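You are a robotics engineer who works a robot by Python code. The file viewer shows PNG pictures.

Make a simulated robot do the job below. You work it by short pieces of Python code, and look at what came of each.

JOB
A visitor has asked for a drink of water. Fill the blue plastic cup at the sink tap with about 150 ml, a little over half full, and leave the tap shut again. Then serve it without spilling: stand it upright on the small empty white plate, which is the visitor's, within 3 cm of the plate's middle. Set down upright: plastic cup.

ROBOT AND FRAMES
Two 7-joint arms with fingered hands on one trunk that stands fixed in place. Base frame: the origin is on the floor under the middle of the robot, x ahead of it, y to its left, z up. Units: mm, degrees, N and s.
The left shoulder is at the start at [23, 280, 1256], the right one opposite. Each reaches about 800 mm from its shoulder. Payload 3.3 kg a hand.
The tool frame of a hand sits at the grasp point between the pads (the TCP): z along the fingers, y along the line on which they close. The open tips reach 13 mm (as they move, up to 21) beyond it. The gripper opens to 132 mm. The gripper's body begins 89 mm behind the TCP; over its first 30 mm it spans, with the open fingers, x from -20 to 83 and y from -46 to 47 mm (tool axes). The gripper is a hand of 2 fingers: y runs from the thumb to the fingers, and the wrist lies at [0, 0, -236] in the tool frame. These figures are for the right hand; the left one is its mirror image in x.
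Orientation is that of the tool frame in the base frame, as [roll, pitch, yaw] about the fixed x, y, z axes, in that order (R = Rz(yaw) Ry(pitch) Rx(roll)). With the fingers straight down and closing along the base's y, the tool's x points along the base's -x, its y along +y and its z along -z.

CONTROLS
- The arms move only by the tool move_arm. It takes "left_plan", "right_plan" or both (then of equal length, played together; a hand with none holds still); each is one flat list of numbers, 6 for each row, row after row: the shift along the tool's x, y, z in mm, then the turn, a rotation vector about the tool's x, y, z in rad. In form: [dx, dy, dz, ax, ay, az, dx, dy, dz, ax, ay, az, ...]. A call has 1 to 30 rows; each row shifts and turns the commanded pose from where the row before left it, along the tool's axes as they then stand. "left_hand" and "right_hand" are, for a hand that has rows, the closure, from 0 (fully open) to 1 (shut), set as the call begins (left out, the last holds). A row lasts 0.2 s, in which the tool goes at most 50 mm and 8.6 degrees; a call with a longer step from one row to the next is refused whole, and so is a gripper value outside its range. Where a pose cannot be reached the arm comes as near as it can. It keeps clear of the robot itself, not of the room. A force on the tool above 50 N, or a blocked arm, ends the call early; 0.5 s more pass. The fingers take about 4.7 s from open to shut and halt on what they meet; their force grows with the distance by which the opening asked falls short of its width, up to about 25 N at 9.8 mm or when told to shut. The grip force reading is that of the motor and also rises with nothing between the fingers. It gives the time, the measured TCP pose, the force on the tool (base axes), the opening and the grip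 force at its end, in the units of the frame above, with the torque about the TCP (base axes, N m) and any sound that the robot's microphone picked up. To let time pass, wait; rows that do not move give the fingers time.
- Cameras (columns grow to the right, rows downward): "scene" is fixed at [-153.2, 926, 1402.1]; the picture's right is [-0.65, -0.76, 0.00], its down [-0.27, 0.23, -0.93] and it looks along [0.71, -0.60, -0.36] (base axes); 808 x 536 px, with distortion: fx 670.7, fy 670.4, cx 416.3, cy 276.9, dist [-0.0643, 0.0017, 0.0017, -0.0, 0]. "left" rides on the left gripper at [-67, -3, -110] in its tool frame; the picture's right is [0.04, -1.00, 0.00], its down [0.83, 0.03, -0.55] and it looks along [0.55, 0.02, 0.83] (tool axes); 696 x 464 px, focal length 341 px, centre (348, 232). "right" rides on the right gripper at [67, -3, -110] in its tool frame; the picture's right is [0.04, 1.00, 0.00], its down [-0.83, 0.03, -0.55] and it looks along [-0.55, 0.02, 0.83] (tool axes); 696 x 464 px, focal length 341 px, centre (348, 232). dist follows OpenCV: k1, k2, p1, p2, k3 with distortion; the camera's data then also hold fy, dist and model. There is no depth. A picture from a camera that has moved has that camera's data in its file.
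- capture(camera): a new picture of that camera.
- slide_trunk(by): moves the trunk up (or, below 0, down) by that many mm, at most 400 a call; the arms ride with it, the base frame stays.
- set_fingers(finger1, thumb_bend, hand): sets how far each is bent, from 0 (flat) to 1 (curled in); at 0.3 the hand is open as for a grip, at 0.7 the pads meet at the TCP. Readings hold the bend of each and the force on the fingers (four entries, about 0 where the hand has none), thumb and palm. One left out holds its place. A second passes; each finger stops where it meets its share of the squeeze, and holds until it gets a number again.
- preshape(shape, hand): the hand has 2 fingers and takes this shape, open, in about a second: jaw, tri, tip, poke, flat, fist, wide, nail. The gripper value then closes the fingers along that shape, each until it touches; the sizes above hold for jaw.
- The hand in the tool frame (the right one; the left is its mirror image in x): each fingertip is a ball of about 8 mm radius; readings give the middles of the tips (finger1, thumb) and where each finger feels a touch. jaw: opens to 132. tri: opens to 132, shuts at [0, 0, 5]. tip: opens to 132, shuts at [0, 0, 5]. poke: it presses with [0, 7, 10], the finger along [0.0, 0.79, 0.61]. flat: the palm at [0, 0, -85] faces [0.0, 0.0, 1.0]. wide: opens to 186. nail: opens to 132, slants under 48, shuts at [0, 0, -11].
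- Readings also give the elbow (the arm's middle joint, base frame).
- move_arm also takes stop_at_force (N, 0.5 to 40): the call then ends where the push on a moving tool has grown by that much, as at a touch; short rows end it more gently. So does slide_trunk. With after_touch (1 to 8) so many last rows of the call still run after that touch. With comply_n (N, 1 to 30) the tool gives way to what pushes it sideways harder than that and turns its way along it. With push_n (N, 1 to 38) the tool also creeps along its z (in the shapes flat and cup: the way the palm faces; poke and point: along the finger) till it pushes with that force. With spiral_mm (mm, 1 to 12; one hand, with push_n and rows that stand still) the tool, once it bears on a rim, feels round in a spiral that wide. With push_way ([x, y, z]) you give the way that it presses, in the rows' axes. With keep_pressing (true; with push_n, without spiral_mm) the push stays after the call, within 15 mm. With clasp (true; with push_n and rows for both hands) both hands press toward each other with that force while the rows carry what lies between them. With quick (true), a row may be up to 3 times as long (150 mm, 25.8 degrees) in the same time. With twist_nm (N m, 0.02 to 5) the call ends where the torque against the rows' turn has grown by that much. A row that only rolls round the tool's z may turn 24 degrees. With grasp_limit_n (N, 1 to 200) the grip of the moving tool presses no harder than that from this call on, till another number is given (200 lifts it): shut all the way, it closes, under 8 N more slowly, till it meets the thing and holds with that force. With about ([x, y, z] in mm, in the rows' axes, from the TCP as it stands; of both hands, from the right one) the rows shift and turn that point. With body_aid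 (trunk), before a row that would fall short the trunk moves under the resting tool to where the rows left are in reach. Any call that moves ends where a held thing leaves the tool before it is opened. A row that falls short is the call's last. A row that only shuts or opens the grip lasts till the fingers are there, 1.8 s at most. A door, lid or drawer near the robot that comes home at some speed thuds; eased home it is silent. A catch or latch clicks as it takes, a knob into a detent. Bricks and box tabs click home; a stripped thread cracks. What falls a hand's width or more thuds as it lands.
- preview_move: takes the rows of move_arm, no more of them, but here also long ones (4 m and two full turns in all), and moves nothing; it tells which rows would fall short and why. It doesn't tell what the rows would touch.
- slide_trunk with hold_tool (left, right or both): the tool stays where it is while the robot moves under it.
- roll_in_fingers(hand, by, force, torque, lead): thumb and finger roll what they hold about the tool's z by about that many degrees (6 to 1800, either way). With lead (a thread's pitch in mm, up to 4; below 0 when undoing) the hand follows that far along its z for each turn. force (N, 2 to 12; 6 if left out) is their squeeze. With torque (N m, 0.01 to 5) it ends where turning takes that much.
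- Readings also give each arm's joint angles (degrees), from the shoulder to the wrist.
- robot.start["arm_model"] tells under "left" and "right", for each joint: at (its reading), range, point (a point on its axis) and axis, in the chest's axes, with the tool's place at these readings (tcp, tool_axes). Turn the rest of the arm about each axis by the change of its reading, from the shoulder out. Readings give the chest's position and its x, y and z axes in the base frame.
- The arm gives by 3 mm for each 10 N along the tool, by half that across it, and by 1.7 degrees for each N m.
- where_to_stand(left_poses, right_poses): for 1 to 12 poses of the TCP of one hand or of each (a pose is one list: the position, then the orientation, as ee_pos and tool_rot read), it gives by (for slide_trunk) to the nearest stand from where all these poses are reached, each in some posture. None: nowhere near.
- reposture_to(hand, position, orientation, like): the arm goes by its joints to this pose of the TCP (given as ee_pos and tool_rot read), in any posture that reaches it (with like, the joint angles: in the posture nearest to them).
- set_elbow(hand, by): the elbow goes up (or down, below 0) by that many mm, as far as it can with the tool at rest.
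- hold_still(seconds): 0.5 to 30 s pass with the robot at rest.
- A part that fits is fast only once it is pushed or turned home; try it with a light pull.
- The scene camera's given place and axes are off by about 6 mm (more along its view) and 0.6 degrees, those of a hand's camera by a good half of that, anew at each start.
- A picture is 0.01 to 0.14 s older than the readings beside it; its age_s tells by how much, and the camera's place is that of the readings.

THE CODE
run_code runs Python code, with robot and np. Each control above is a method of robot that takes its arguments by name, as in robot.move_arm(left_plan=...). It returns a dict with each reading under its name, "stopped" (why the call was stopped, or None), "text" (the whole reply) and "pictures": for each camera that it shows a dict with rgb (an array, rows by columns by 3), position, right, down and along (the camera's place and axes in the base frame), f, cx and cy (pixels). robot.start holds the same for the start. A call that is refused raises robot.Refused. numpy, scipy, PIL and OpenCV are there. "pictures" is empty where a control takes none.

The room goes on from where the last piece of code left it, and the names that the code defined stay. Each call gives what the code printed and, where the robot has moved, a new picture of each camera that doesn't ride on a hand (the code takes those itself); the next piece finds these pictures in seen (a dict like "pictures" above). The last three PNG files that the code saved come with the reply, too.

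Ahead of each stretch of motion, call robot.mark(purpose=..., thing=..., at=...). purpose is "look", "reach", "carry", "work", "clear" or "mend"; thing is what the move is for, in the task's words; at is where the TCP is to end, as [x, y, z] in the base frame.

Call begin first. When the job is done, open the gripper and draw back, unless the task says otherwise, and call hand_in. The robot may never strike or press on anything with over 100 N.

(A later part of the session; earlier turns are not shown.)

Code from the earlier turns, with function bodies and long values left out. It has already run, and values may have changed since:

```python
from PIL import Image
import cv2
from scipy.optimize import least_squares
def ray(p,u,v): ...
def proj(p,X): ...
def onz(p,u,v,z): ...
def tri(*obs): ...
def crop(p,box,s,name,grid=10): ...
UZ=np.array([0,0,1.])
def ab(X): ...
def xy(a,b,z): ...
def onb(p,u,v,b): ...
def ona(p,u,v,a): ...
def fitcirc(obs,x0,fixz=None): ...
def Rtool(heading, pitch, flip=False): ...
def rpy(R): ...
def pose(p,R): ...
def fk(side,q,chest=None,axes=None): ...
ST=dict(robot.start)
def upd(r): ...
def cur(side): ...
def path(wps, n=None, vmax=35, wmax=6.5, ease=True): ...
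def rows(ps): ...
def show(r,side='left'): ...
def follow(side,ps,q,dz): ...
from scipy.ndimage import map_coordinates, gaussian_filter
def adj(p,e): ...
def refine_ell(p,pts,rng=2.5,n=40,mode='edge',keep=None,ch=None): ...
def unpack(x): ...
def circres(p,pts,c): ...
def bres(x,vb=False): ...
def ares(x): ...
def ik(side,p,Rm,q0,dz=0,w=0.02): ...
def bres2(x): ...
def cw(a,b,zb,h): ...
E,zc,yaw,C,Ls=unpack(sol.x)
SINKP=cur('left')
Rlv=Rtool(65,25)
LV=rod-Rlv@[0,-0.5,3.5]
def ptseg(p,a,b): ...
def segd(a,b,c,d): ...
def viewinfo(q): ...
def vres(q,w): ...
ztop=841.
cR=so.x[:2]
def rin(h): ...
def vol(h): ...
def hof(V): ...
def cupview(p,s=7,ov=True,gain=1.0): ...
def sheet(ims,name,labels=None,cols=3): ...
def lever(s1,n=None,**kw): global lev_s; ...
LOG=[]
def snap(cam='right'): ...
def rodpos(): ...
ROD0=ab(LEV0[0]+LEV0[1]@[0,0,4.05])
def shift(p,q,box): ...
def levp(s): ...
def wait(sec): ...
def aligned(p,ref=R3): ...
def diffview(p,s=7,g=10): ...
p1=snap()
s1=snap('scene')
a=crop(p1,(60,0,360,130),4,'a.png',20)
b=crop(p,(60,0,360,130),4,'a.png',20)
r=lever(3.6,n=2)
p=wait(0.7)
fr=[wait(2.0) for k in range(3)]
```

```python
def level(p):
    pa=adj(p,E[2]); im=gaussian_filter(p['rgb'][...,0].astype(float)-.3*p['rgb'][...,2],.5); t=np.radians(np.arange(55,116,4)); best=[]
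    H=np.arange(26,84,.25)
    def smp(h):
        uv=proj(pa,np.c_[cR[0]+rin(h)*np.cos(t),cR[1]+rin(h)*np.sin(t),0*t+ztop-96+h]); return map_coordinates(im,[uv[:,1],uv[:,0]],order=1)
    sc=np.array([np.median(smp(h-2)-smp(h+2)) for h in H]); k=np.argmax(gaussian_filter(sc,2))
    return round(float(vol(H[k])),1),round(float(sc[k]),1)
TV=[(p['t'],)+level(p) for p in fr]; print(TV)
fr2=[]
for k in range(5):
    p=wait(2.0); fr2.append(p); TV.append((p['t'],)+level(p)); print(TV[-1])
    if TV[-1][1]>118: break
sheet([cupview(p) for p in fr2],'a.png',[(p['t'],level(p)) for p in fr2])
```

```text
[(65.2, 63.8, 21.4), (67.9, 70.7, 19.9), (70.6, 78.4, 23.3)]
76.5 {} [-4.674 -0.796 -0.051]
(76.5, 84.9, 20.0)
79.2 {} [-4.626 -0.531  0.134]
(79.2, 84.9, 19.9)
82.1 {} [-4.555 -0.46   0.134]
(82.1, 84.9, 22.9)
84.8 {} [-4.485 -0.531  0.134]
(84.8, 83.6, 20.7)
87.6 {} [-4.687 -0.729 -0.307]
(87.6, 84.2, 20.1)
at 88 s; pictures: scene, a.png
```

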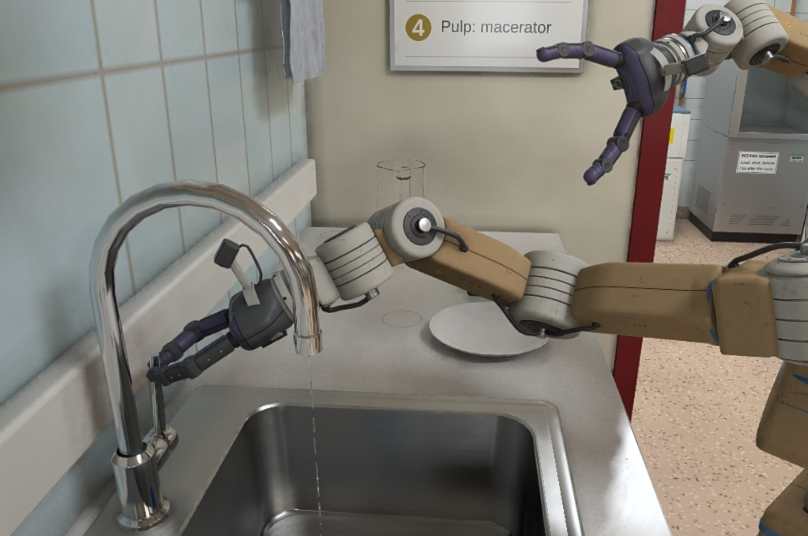

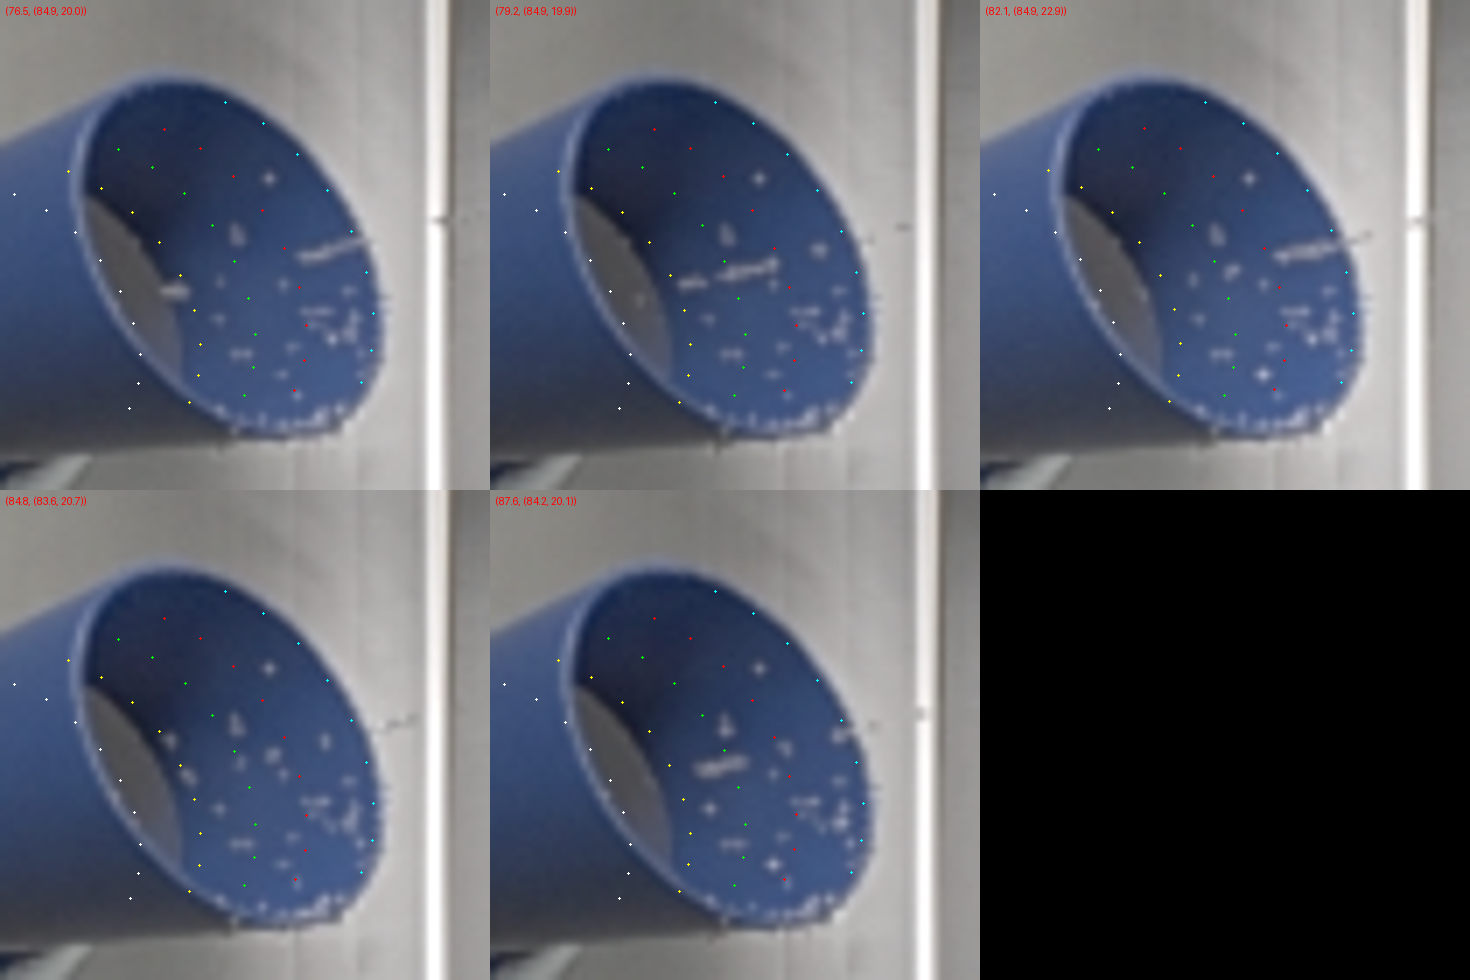

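```python
p=wait(1.0); TV.append((p['t'],)+level(p)); print(TV[-1])
ims=[crop(q,(40,10,320,125),4,'a.png',20) for q in [fr[1],fr2[2],p]]; sheet(ims,'a.png',cols=1)
sheet([cupview(p,ov=False),cupview(p),diffview(p,g=5)],'b.png')
```

```text
92.4 {} [-4.687 -0.729 -0.307]
(92.4, 84.2, 21.4)
at 93 s; pictures: scene, a.png, b.png
```

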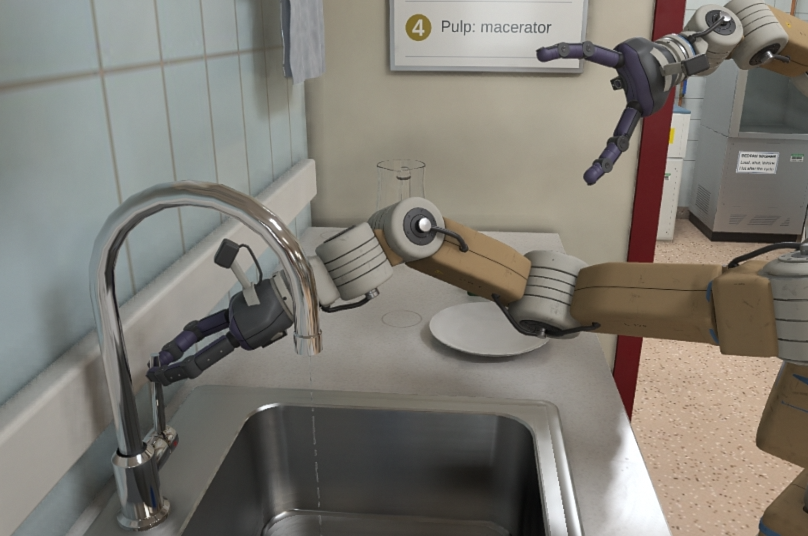

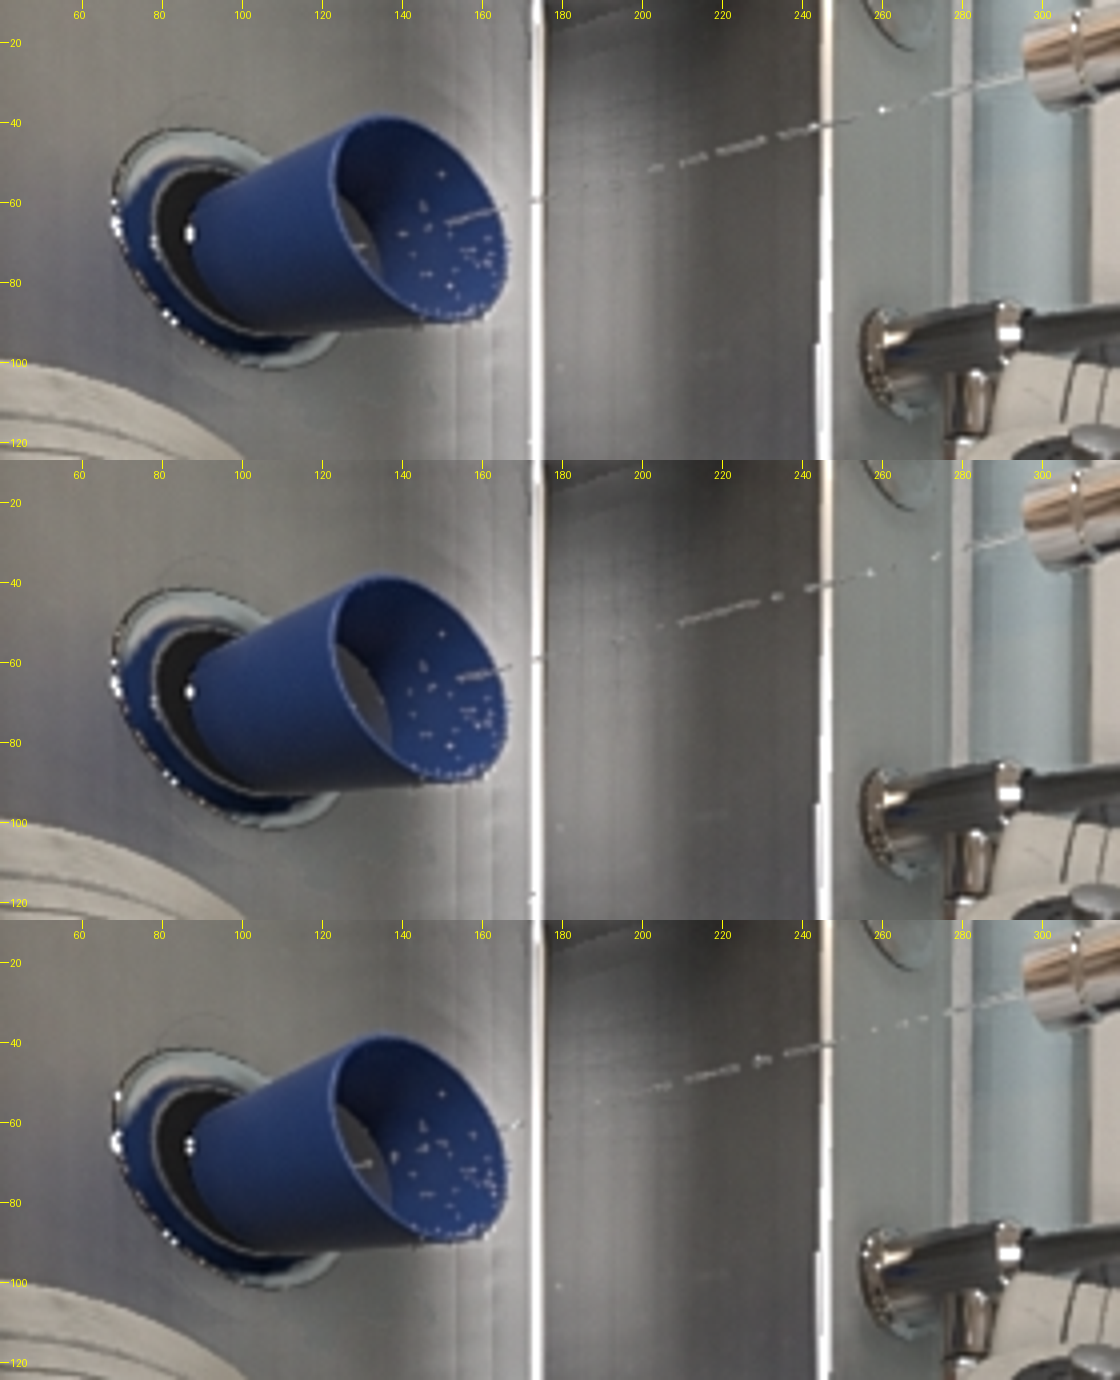

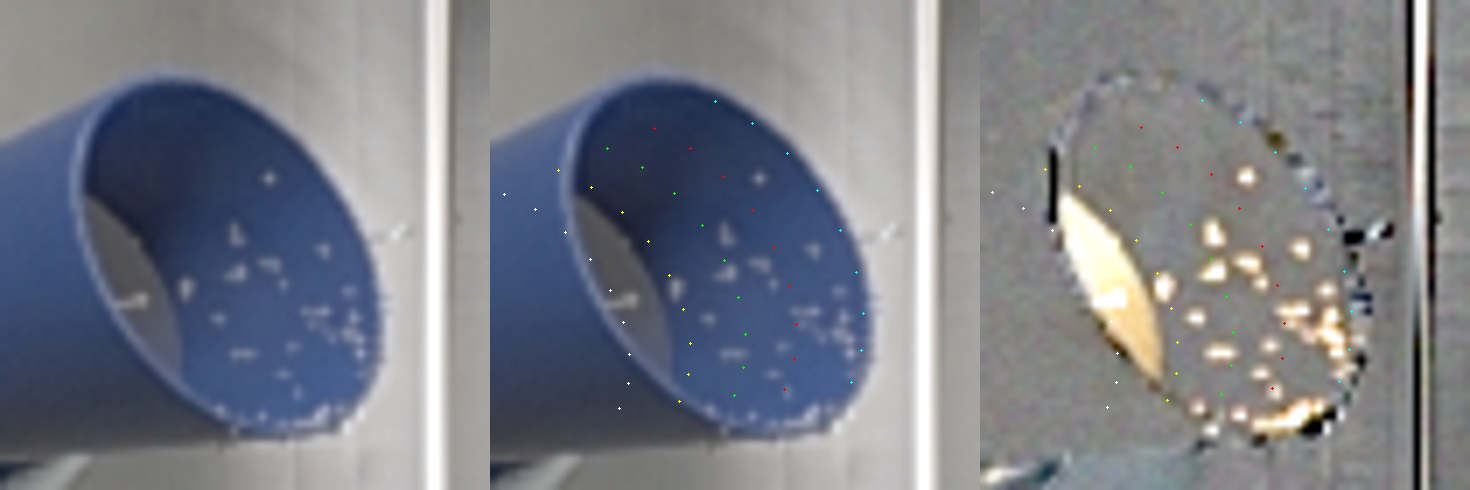

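```python
robot.mark(purpose='work',thing='sink tap lever (shut)',at=[float(v) for v in levp(-1)])
r=lever(-2.0,n=2); print(r['time_s'],r['stopped'],rodpos()-ROD0,ab(r['left_ft_force']))
fr3=[wait(.5),wait(1.5)]
for p in fr3: TV.append((p['t'],)+level(p)); print(TV[-1])
crop(p,(40,10,320,125),4,'a.png',20)
sheet([cupview(fr3[0]),cupview(p),diffview(p,g=5)],'b.png')
```

```text
94.1 None [-0.654 -0.113 -0.314] [-3.253 -2.121  0.3  ]
95.0 {} [-0.44  -0.049 -0.313]
97.2 {} [-0.369 -0.12  -0.313]
(95.0, 84.2, 21.0)
(97.2, 84.2, 19.9)
at 97 s; pictures: scene, a.png, b.png
```

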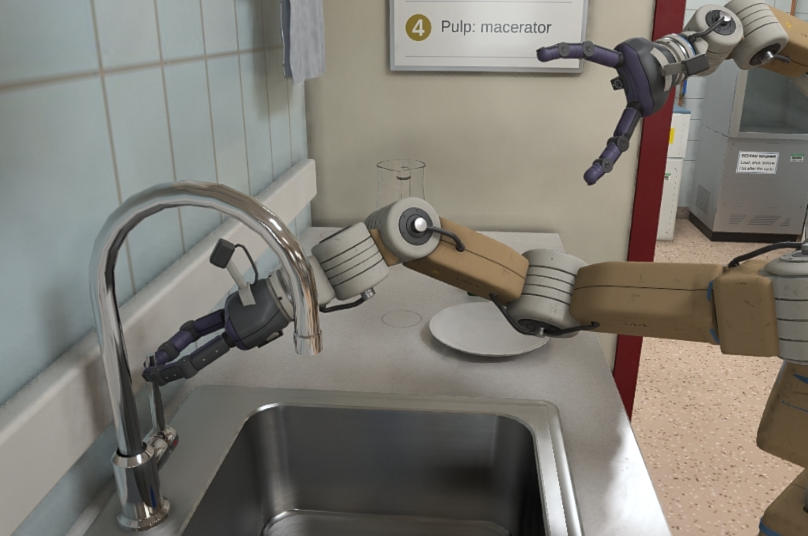

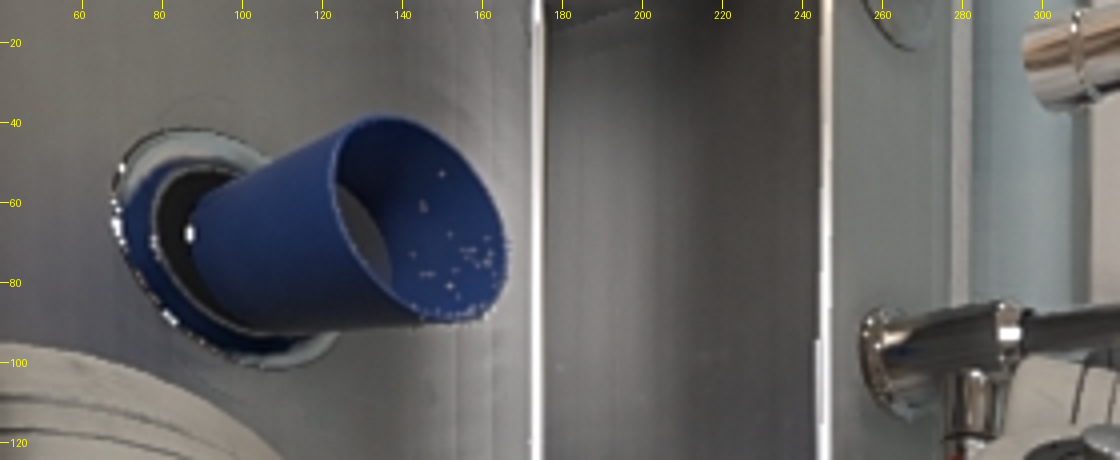

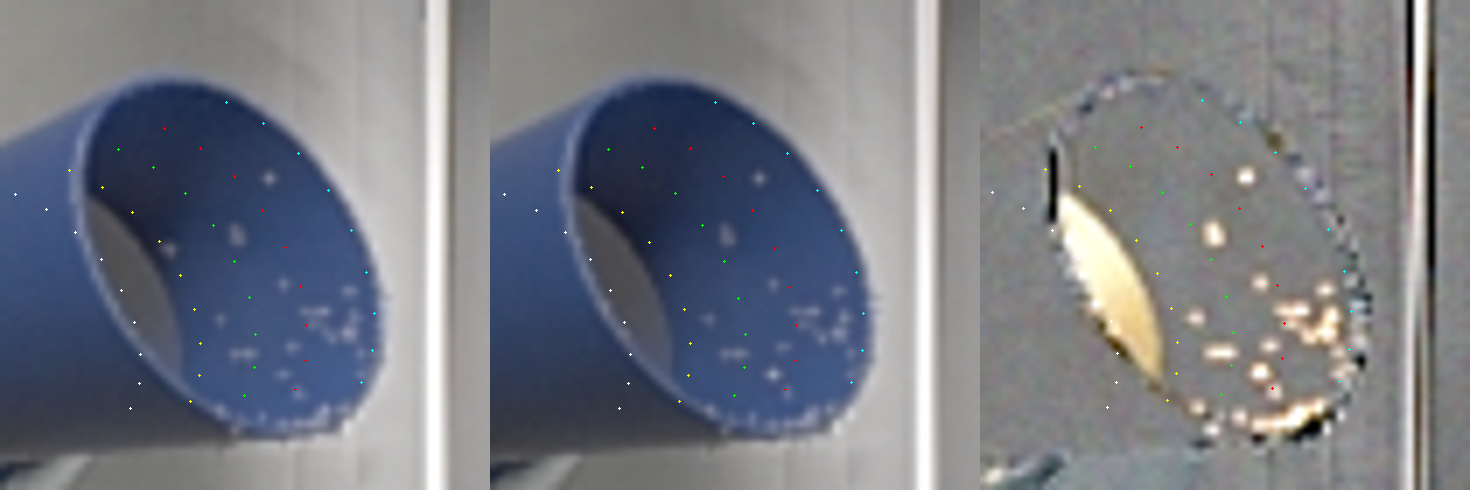

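```python
ref=aligned(fr3[1]); ims=[];lab=[]
allf=[q for q in LOG if q.get('t')]
print([q['t'] for q in allf])
for q in allf:
    if q['t'] in (42.5,48.3,65.2,67.9,70.6,76.5,79.2,82.1,84.8,87.6,92.4,95.0):
        a=aligned(q); k=np.mean(a[10:35,100:165])/np.mean(ref[10:35,100:165])
        d=np.clip((a-k*ref)*5+110,0,255).astype(np.uint8)
        ims.append(Image.fromarray(d).crop((50,15,300,115)).resize((750,300),Image.BICUBIC)); lab.append(q['t'])
sheet(ims[:6],'a.png',lab[:6],cols=2);sheet(ims[6:],'b.png',lab[6:],cols=2)
L11=snap('left'); crop(L11,(200,130,500,340),4,'c.png',20)
print(ST['text'])
```

```text
[42.5, 48.3, 51.3, 56.4, 59.3, 65.2, 67.9, 70.6, 76.5, 79.2, 82.1, 84.8, 87.6, 92.4, 95.0, 97.2]
time_s: 97.2
left_ee_pos: [503.4, 735.1, 1051.7]
left_tool_rot: [-179.6, 65.0, -115.0]
left_ft_force: [-1.7, -3.5, 0.2]
left_mean force: [-1.29, -3.63, 0.08]
left_torque: [-0.03, 0.02, 0.0]
left_width: 8.6
left_finger_force: 13.8
left_shape: jaw
left_bend: [0.68, 0.68]
left_finger forces: [13.5, 0.0, 0.0, 0.0, 14.0, 0.1]
left_fingertips: [[-0.3, 10.4, 4.1], [0.9, -10.9, 4.2]]
left_touch: [[0.2, 5.9, 4.4], [0.1, -5.4, 3.1]]
left_joint angles: [75.7, 3.1, 53.5, 75.8, 50.6, -23.9, 17.6]
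left_elbow: [309.3, 318.8, 1089.5]
right_ee_pos: [319.7, 298.4, 1298.9]
right_tool_rot: [110.8, -13.8, 165.0]
right_ft_force: [-0.1, -0.2, -0.5]
right_mean force: [0.07, 0.12, -0.11]
right_torque: [0.02, 0.01, 0.01]
right_width: 132.3
right_finger_force: 0.1
right_shape: jaw
right_bend: [0.3, 0.3]
right_finger forces: [0.0, 0.1, 0.0, 0.0, 0.1, 0.0]
right_fingertips: [[0.0, 73.8, 4.6], [0.0, -73.6, 4.8]]
right_joint angles: [138.6, -14.1, -89.4, 69.0, -21.9, 14.1, 148.5]
right_elbow: [217.9, -180.5, 1353.9]
trunk travel left (down, up): [-437.0, 324.0]
chest position: [14.2, 2.5, 1154.4]
chest axes: [[0.9991, -0.0001, -0.0417], [0.0, 1.0, -0.0018], [0.0417, 0.0018, 0.9991]]
at 97 s; pictures: a.png, b.png, c.png
```

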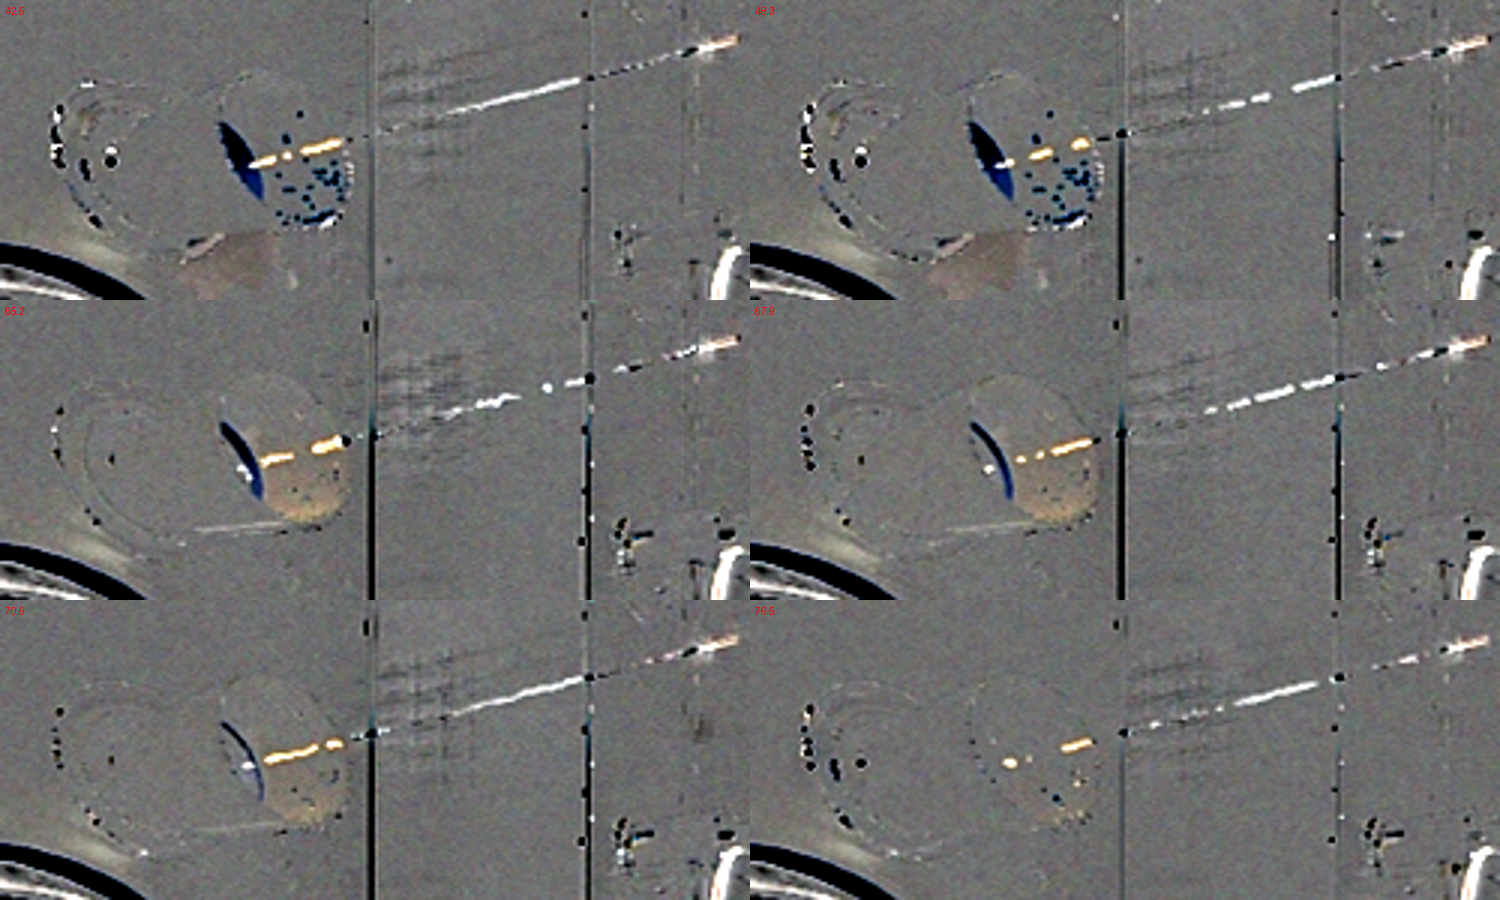

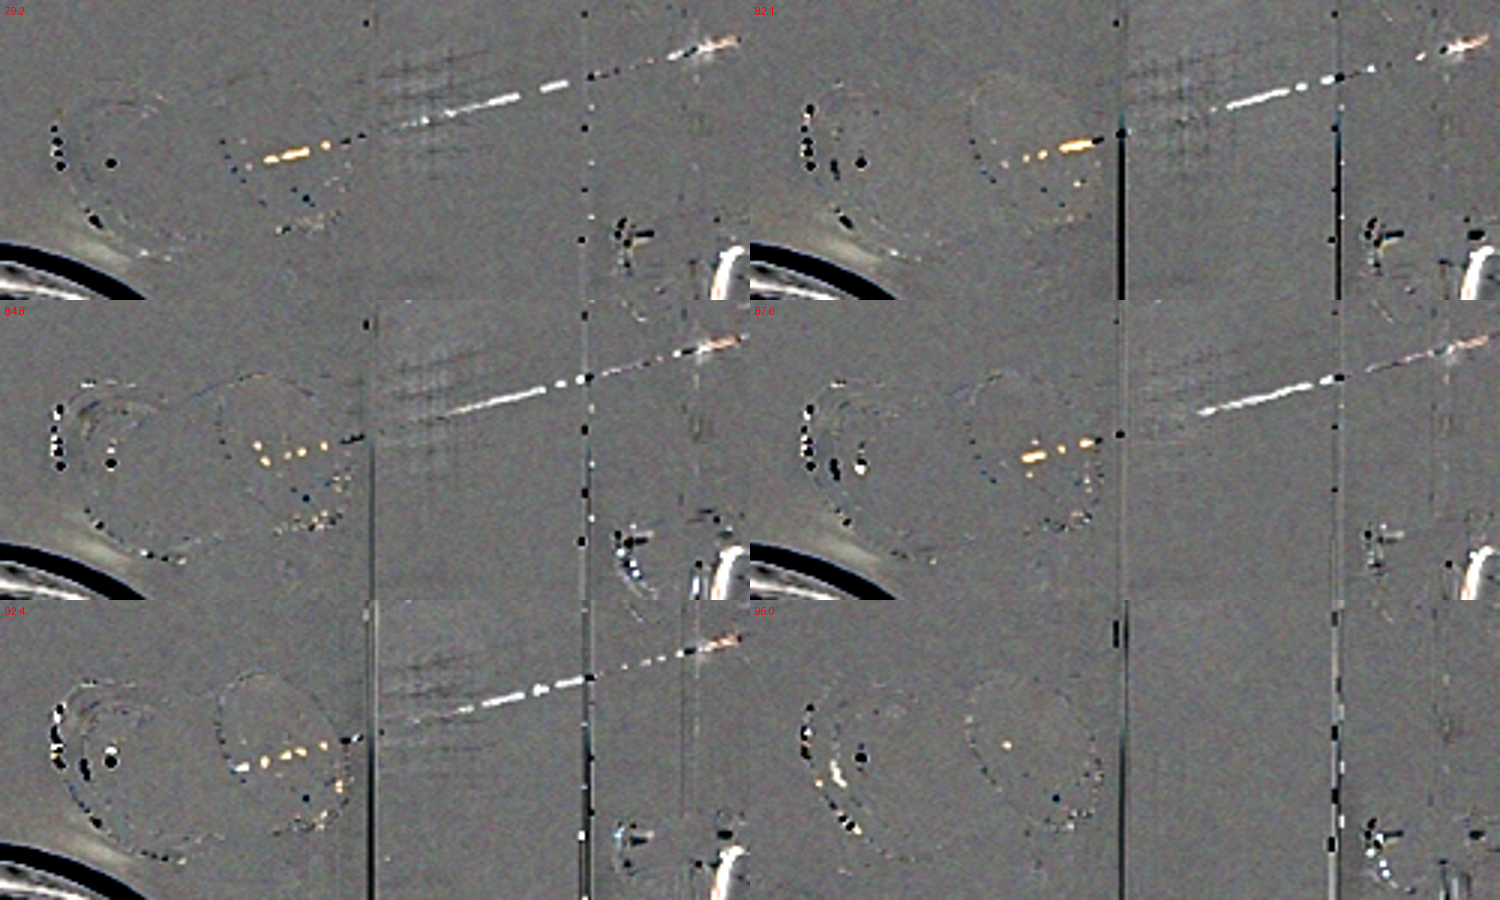

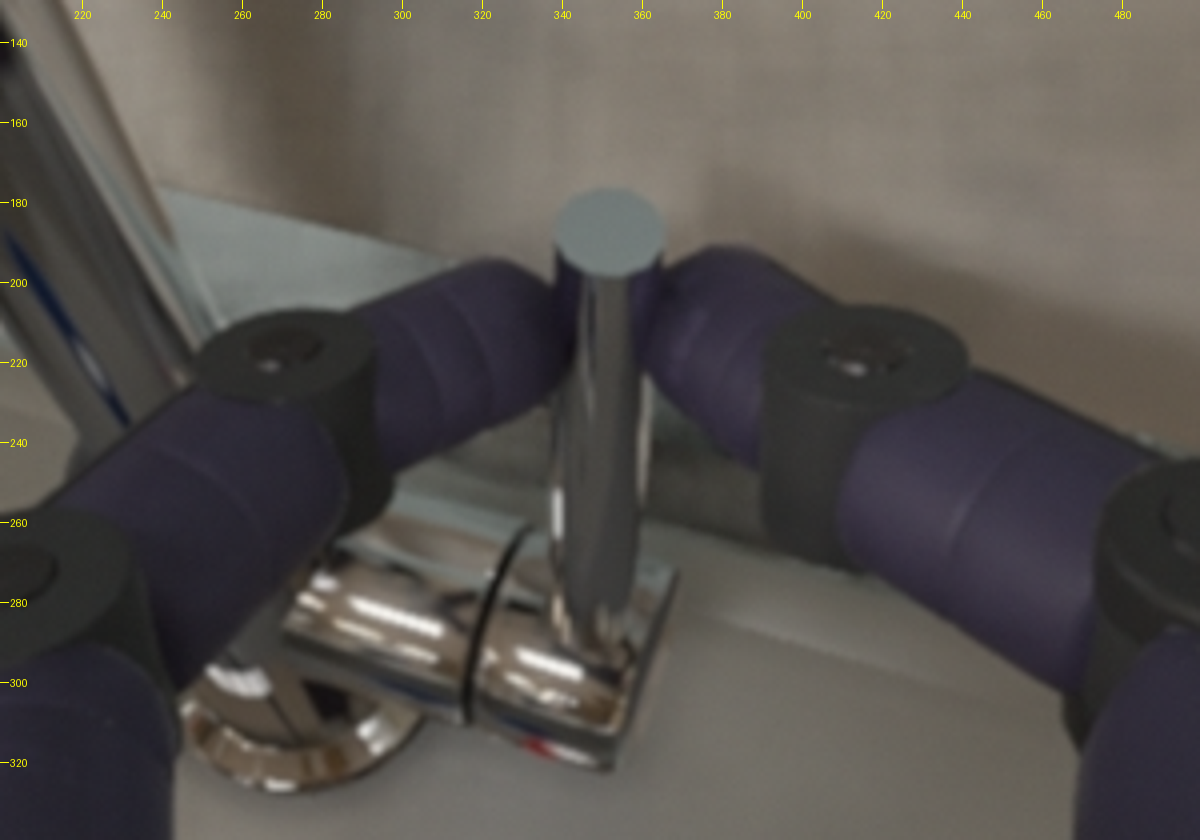

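```python
robot.mark(purpose='work',thing='sink tap lever (top up)',at=[float(v) for v in levp(6)])
r=lever(6.0,n=3); t_open=r['time_s']; print(t_open,r['stopped'],rodpos()-ROD0,ab(r['left_ft_force']))
fr4=[]
for k in range(2):
    p=wait(.8); fr4.append(p); TV.append((p['t'],)+level(p)); print(TV[-1])
if not (87.5<TV[-1][1]<130):
    robot.mark(purpose='work',thing='sink tap lever (shut)',at=[float(v) for v in levp(-1)])
    r=lever(-3.5,n=3); print('shut',r['time_s'],r['stopped'],rodpos()-ROD0,ab(r['left_ft_force']))
    p=wait(.7); fr4.append(p); print(level(p))
ims=[crop(q,(40,10,320,125),4,'a.png',20) for q in fr4]; sheet(ims,'a.png',cols=1)
sheet([cupview(p) for p in fr4],'b.png',[(p['t'],level(p)) for p in fr4])
```

```text
98.2 None [-5.247 -0.89   0.393] [ 4.031 -2.051 -0.3  ]
99.2 {} [-5.602 -0.813  0.393]
(99.2, 86.9, 23.1)
100.8 {} [-5.602 -0.813  0.393]
(100.8, 92.8, 20.6)
at 102 s; pictures: scene, a.png, b.png
```

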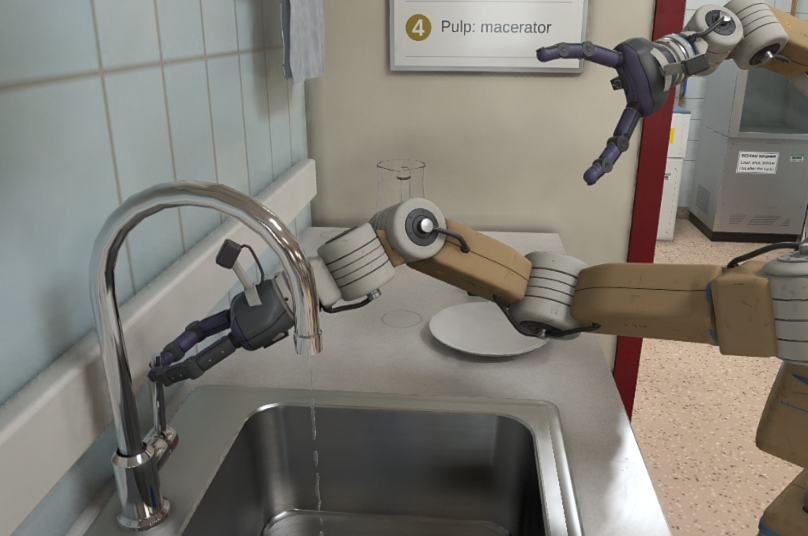

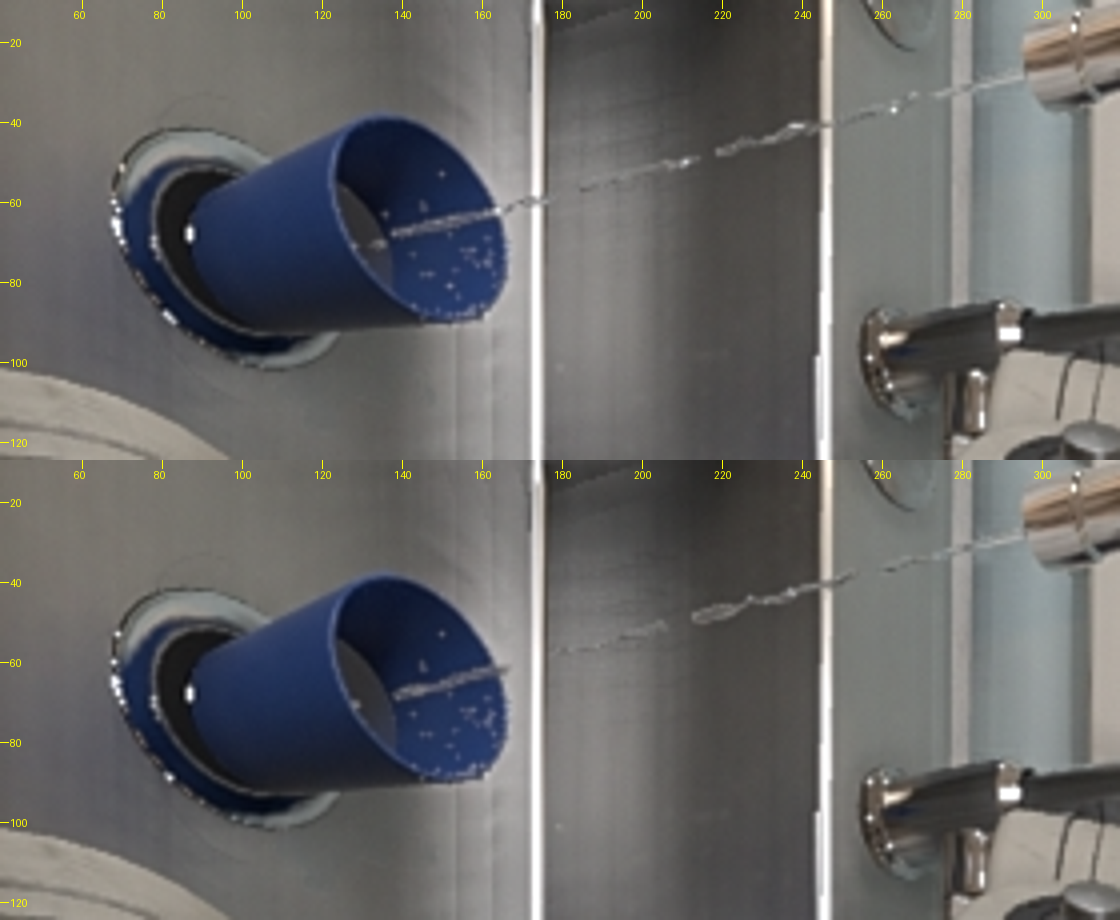

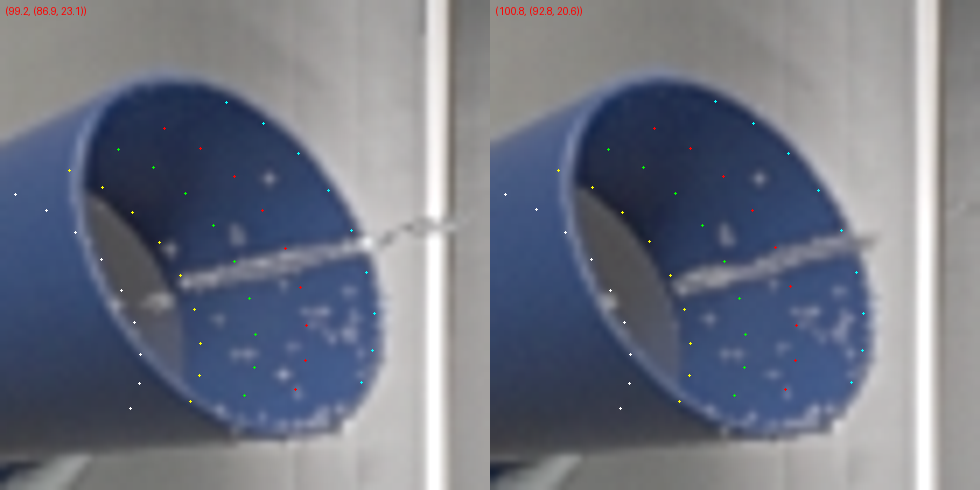

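```python
fr5=[]; rate=3.7
for k in range(14):
    p=wait(1.2 if TV[-1][1]<130 else .5); fr5.append(p); TV.append((p['t'],)+level(p)); V=TV[-1][1]; print(TV[-1])
    pred=92.8+rate*(p['t']-100.8)
    if V>=144 or pred>175: break
robot.mark(purpose='work',thing='sink tap lever (shut)',at=[float(v) for v in levp(-1)])
r=lever(-3.5,n=3); print('shut',r['time_s'],r['stopped'],rodpos()-ROD0,ab(r['left_ft_force']))
p=wait(.7); fr5.append(p); print(level(p),ab(ST['left_mean force']))
crop(p,(40,10,320,125),4,'a.png',20)
sheet([cupview(p,s=5) for p in fr5],'b.png',[(p['t'],level(p)) for p in fr5],cols=4)
```

```text
105.9 {} [-5.885 -0.813  0.393]
(105.9, 109.1, 21.1)
107.8 {} [-5.885 -0.813  0.393]
(107.8, 116.1, 20.2)
109.8 {} [-5.956 -0.884  0.393]
(109.8, 122.4, 20.8)
111.7 {} [-7.158 -1.238  0.893]
(111.7, 130.3, 20.5)
112.9 {} [-7.158 -1.238  0.893]
(112.9, 133.9, 17.6)
114.1 {} [-7.158 -1.238  0.893]
(114.1, 139.0, 17.4)
115.4 {} [-7.158 -1.238  0.893]
(115.4, 142.0, 16.7)
116.7 {} [-7.299 -1.238  0.793]
(116.7, 145.7, 16.7)
shut 118.3 None [ 0.499 -0.573  0.069] [-5.02   0.212 -0.4  ]
119.3 {} [ 0.566 -0.638  0.069]
(151.7, 17.9) [-5.728 -0.509 -0.65 ]
at 120 s; pictures: scene, a.png, b.png
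```

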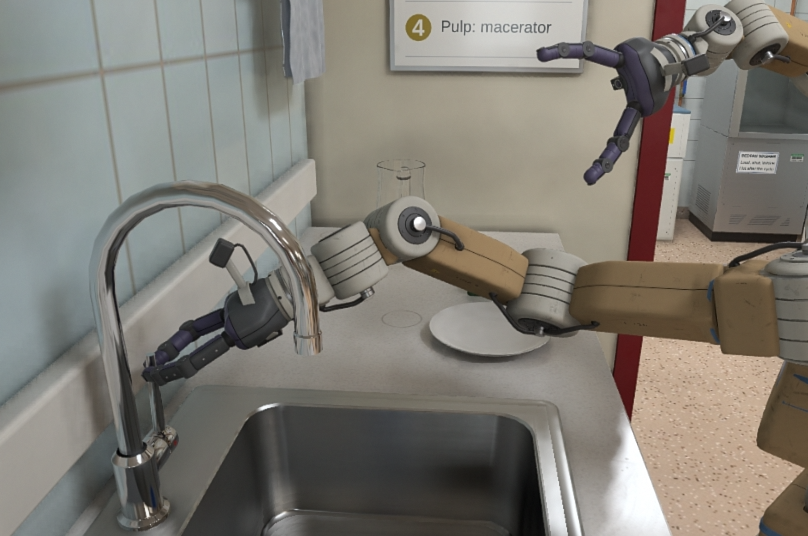

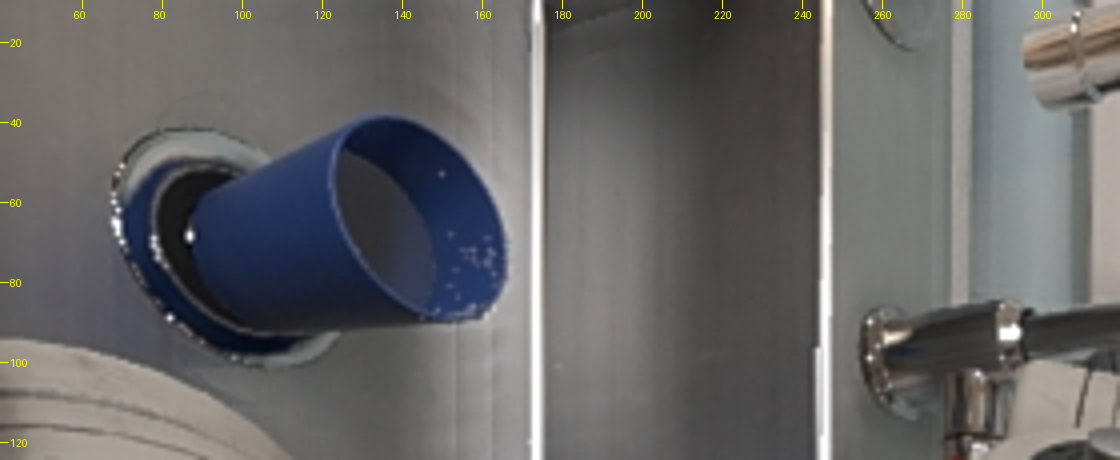

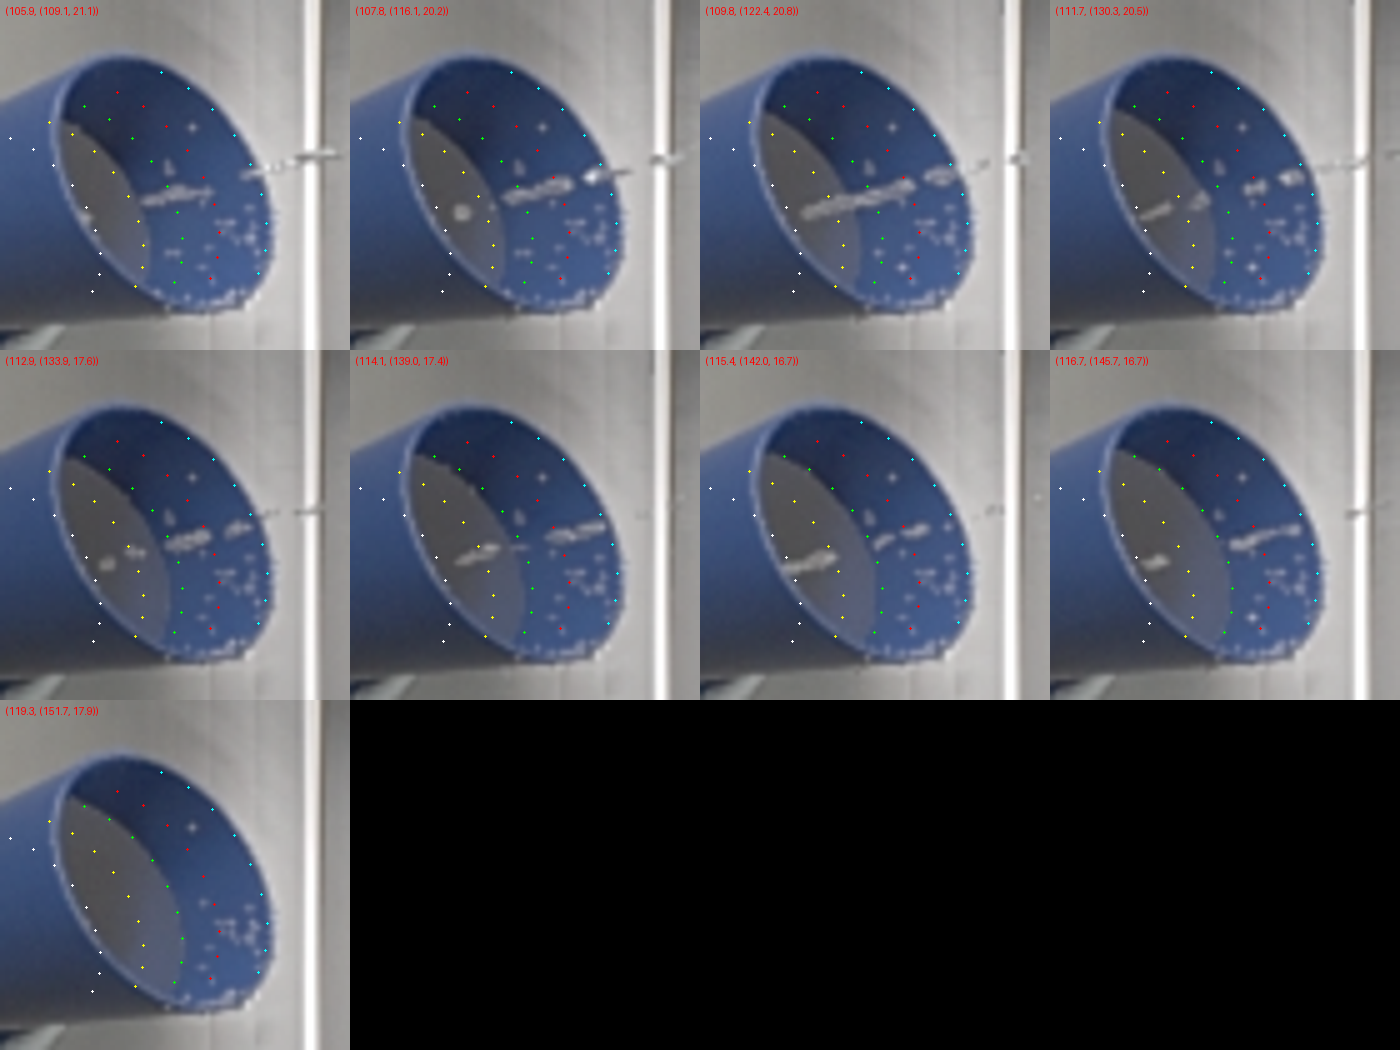

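```python
def swivel(pts):
    s,e,w=pts[1],pts[3],pts[5]; u=(w-s)/np.linalg.norm(w-s); up=UZ-u*u[2]; up/=np.linalg.norm(up); rt=np.cross(u,up); d=e-s
    return np.degrees(np.arctan2(d@up,d@rt))
def iksw(p,Rm,q0,sw):
    ch=ST['chest position'];ax=ST['chest axes']
    def res(q):
        a,b,pts=fk('left',q,ch,ax); return np.r_[a-p,300*cv2.Rodrigues(Rm.T@b)[0].ravel(),3*(swivel(pts)-sw)]
    r=least_squares(res,q0,max_nfev=40); return r.x,np.linalg.norm(r.fun),fk('left',r.x,ch,ax)[2]
W=[cur('left'),(LV-80*Rlv[:,2],Rlv),(xy(755,120,1062),Rtool(63,29)),(xy(760,125,1030),Rtool(55,36)),(xy(690,138,965),Rtool(55,40)),(xy(668,228,885),Rtool(55,40)),SINKP]
qq=np.array(ST['left_joint angles'])
for p,Rm in W:
    print('---',np.round(ab(p))); qq,_,_=iksw(p,Rm,qq,-20); q=qq
    for sw in [-20,0,20,40,60]:
        q,e,pts=iksw(p,Rm,q,sw); print(sw,np.round(q),round(e,1),'elb',np.round(ab(pts[3])),'j5',np.round(ab(pts[4])))
```

```text
--- [ 877.  162. 1052.]
-20 [ 80.   1.  61.  74.  47. -19.  14.] 0.0 elb [ 444.   -1. 1104.] j5 [ 625.   46. 1176.]
0 [ 91.  -2.  81.  77.  34. -10.  -1.] 0.0 elb [ 437.  -16. 1153.] j5 [ 621.   55. 1182.]
20 [104.  -2. 101.  79.  19.  -5. -17.] 0.0 elb [ 434.  -12. 1206.] j5 [ 619.   62. 1184.]
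40 [115.   3. 122.  80.   2.  -2. -33.] 0.0 elb [ 438.   13. 1254.] j5 [ 618.   64. 1184.]
60 [125.  11. 141.  79. -16.  -4. -49.] 0.0 elb [ 447.   54. 1288.] j5 [ 619.   64. 1186.]
--- [ 805.  140. 1087.]
-20 [ 81. -11.  56.  96.  57. -20.  -1.] 0.0 elb [ 400.  -47. 1112.] j5 [ 556.   23. 1215.]
0 [ 95. -16.  77.  98.  40. -13. -11.] 0.0 elb [ 382.  -63. 1172.] j5 [ 552.   31. 1219.]
20 [110. -17. 100. 100.  21.  -8. -22.] 0.0 elb [ 372.  -55. 1238.] j5 [ 549.   37. 1220.]
40 [125. -11. 122. 100.   2.  -6. -34.] 0.0 elb [ 374.  -23. 1297.] j5 [ 548.   39. 1221.]
60 [136.  -1. 142. 100. -18.  -8. -46.] 0.0 elb [ 387.   29. 1340.] j5 [ 549.   40. 1223.]
--- [ 755.  120. 1062.]
-20 [ 78. -18.  53. 108.  64. -22.  -9.] 0.0 elb [ 368.  -67. 1102.] j5 [ 514.   14. 1212.]
0 [ 94. -25.  76. 110.  45. -16. -16.] 0.0 elb [ 346.  -84. 1167.] j5 [ 510.   21. 1214.]
20 [111. -25. 101. 111.  25. -12. -25.] 0.0 elb [ 336.  -75. 1239.] j5 [ 508.   26. 1215.]
40 [127. -18. 125. 112.   5. -10. -34.] 0.0 elb [ 341.  -40. 1304.] j5 [ 507.   28. 1216.]
60 [139.  -7. 145. 111. -16. -11. -42.] 0.0 elb [ 359.   15. 1351.] j5 [ 508.   29. 1218.]
--- [ 760.  125. 1030.]
-20 [ 78. -10.  54. 105.  76. -33. -20.] 0.0 elb [ 402.  -43. 1101.] j5 [ 538.   49. 1215.]
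0 [ 92. -16.  74. 108.  59. -25. -27.] 0.0 elb [ 383.  -63. 1163.] j5 [ 533.   58. 1218.]
20 [109. -17.  96. 110.  41. -19. -36.] 0.0 elb [ 372.  -58. 1232.] j5 [ 530.   65. 1219.]
40 [125. -12. 117. 111.  22. -15. -44.] 0.0 elb [ 370.  -26. 1298.] j5 [ 527.   70. 1220.]
60 [138.  -2. 136. 111.   2. -14. -54.] 0.0 elb [ 379.   29. 1347.] j5 [ 527.   73. 1221.]
--- [690. 138. 965.]
-20 [ 70. -15.  56. 123.  84. -37. -32.] 0.0 elb [ 372.  -52. 1060.] j5 [ 490.   66. 1171.]
0 [ 86. -22.  77. 125.  64. -33. -36.] 0.0 elb [ 358.  -77. 1130.] j5 [ 487.   70. 1172.]
20 [104. -22. 100. 126.  43. -30. -40.] 0.0 elb [ 355.  -74. 1208.] j5 [ 485.   74. 1174.]
40 [122. -15. 122. 126.  22. -28. -45.] 0.0 elb [ 363.  -41. 1281.] j5 [ 484.   78. 1175.]
60 [135.  -4. 140. 126.   1. -28. -51.] 0.0 elb [ 381.   17. 1336.] j5 [ 484.   80. 1177.]
--- [668. 228. 885.]
-20 [ 61.  -6.  73. 126.  79. -59. -38.] 0.0 elb [ 394.   -4. 1007.] j5 [ 494.  148. 1089.]
0 [ 77.  -8.  91. 127.  62. -56. -44.] 0.0 elb [ 411.  -28. 1077.] j5 [ 493.  154. 1093.]
20 [ 94.  -4. 108. 128.  46. -53. -51.] 0.0 elb [ 431.  -22. 1153.] j5 [ 492.  160. 1098.]
40 [109.   5. 123. 128.  29. -52. -58.] 0.0 elb [ 450.   14. 1223.] j5 [ 492.  167. 1101.]
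60 [123.  16. 135. 128.  12. -51. -65.] 0.0 elb [ 464.   75. 1276.] j5 [ 492.  174. 1104.]
--- [680. 233. 818.]
-20 [ 57. -14.  92. 117.  28. -59.   4.] 0.0 elb [355. -18. 986.] j5 [483. 135. 990.]
0 [ 73. -10. 109. 117.  22. -56. -12.] 0.0 elb [ 395.  -30. 1050.] j5 [ 491.  139. 1004.]
20 [ 88.  -2. 123. 118.  15. -55. -27.] 0.0 elb [ 434.  -15. 1115.] j5 [ 497.  147. 1016.]
40 [100.   9. 136. 118.   7. -54. -41.] 0.0 elb [ 467.   25. 1173.] j5 [ 502.  156. 1026.]
60 [111.  23. 147. 118.  -1. -53. -56.] 0.0 elb [ 490.   87. 1215.] j5 [ 506.  168. 1033.]
at 120 s; pictures: none, as the robot has not moved
```

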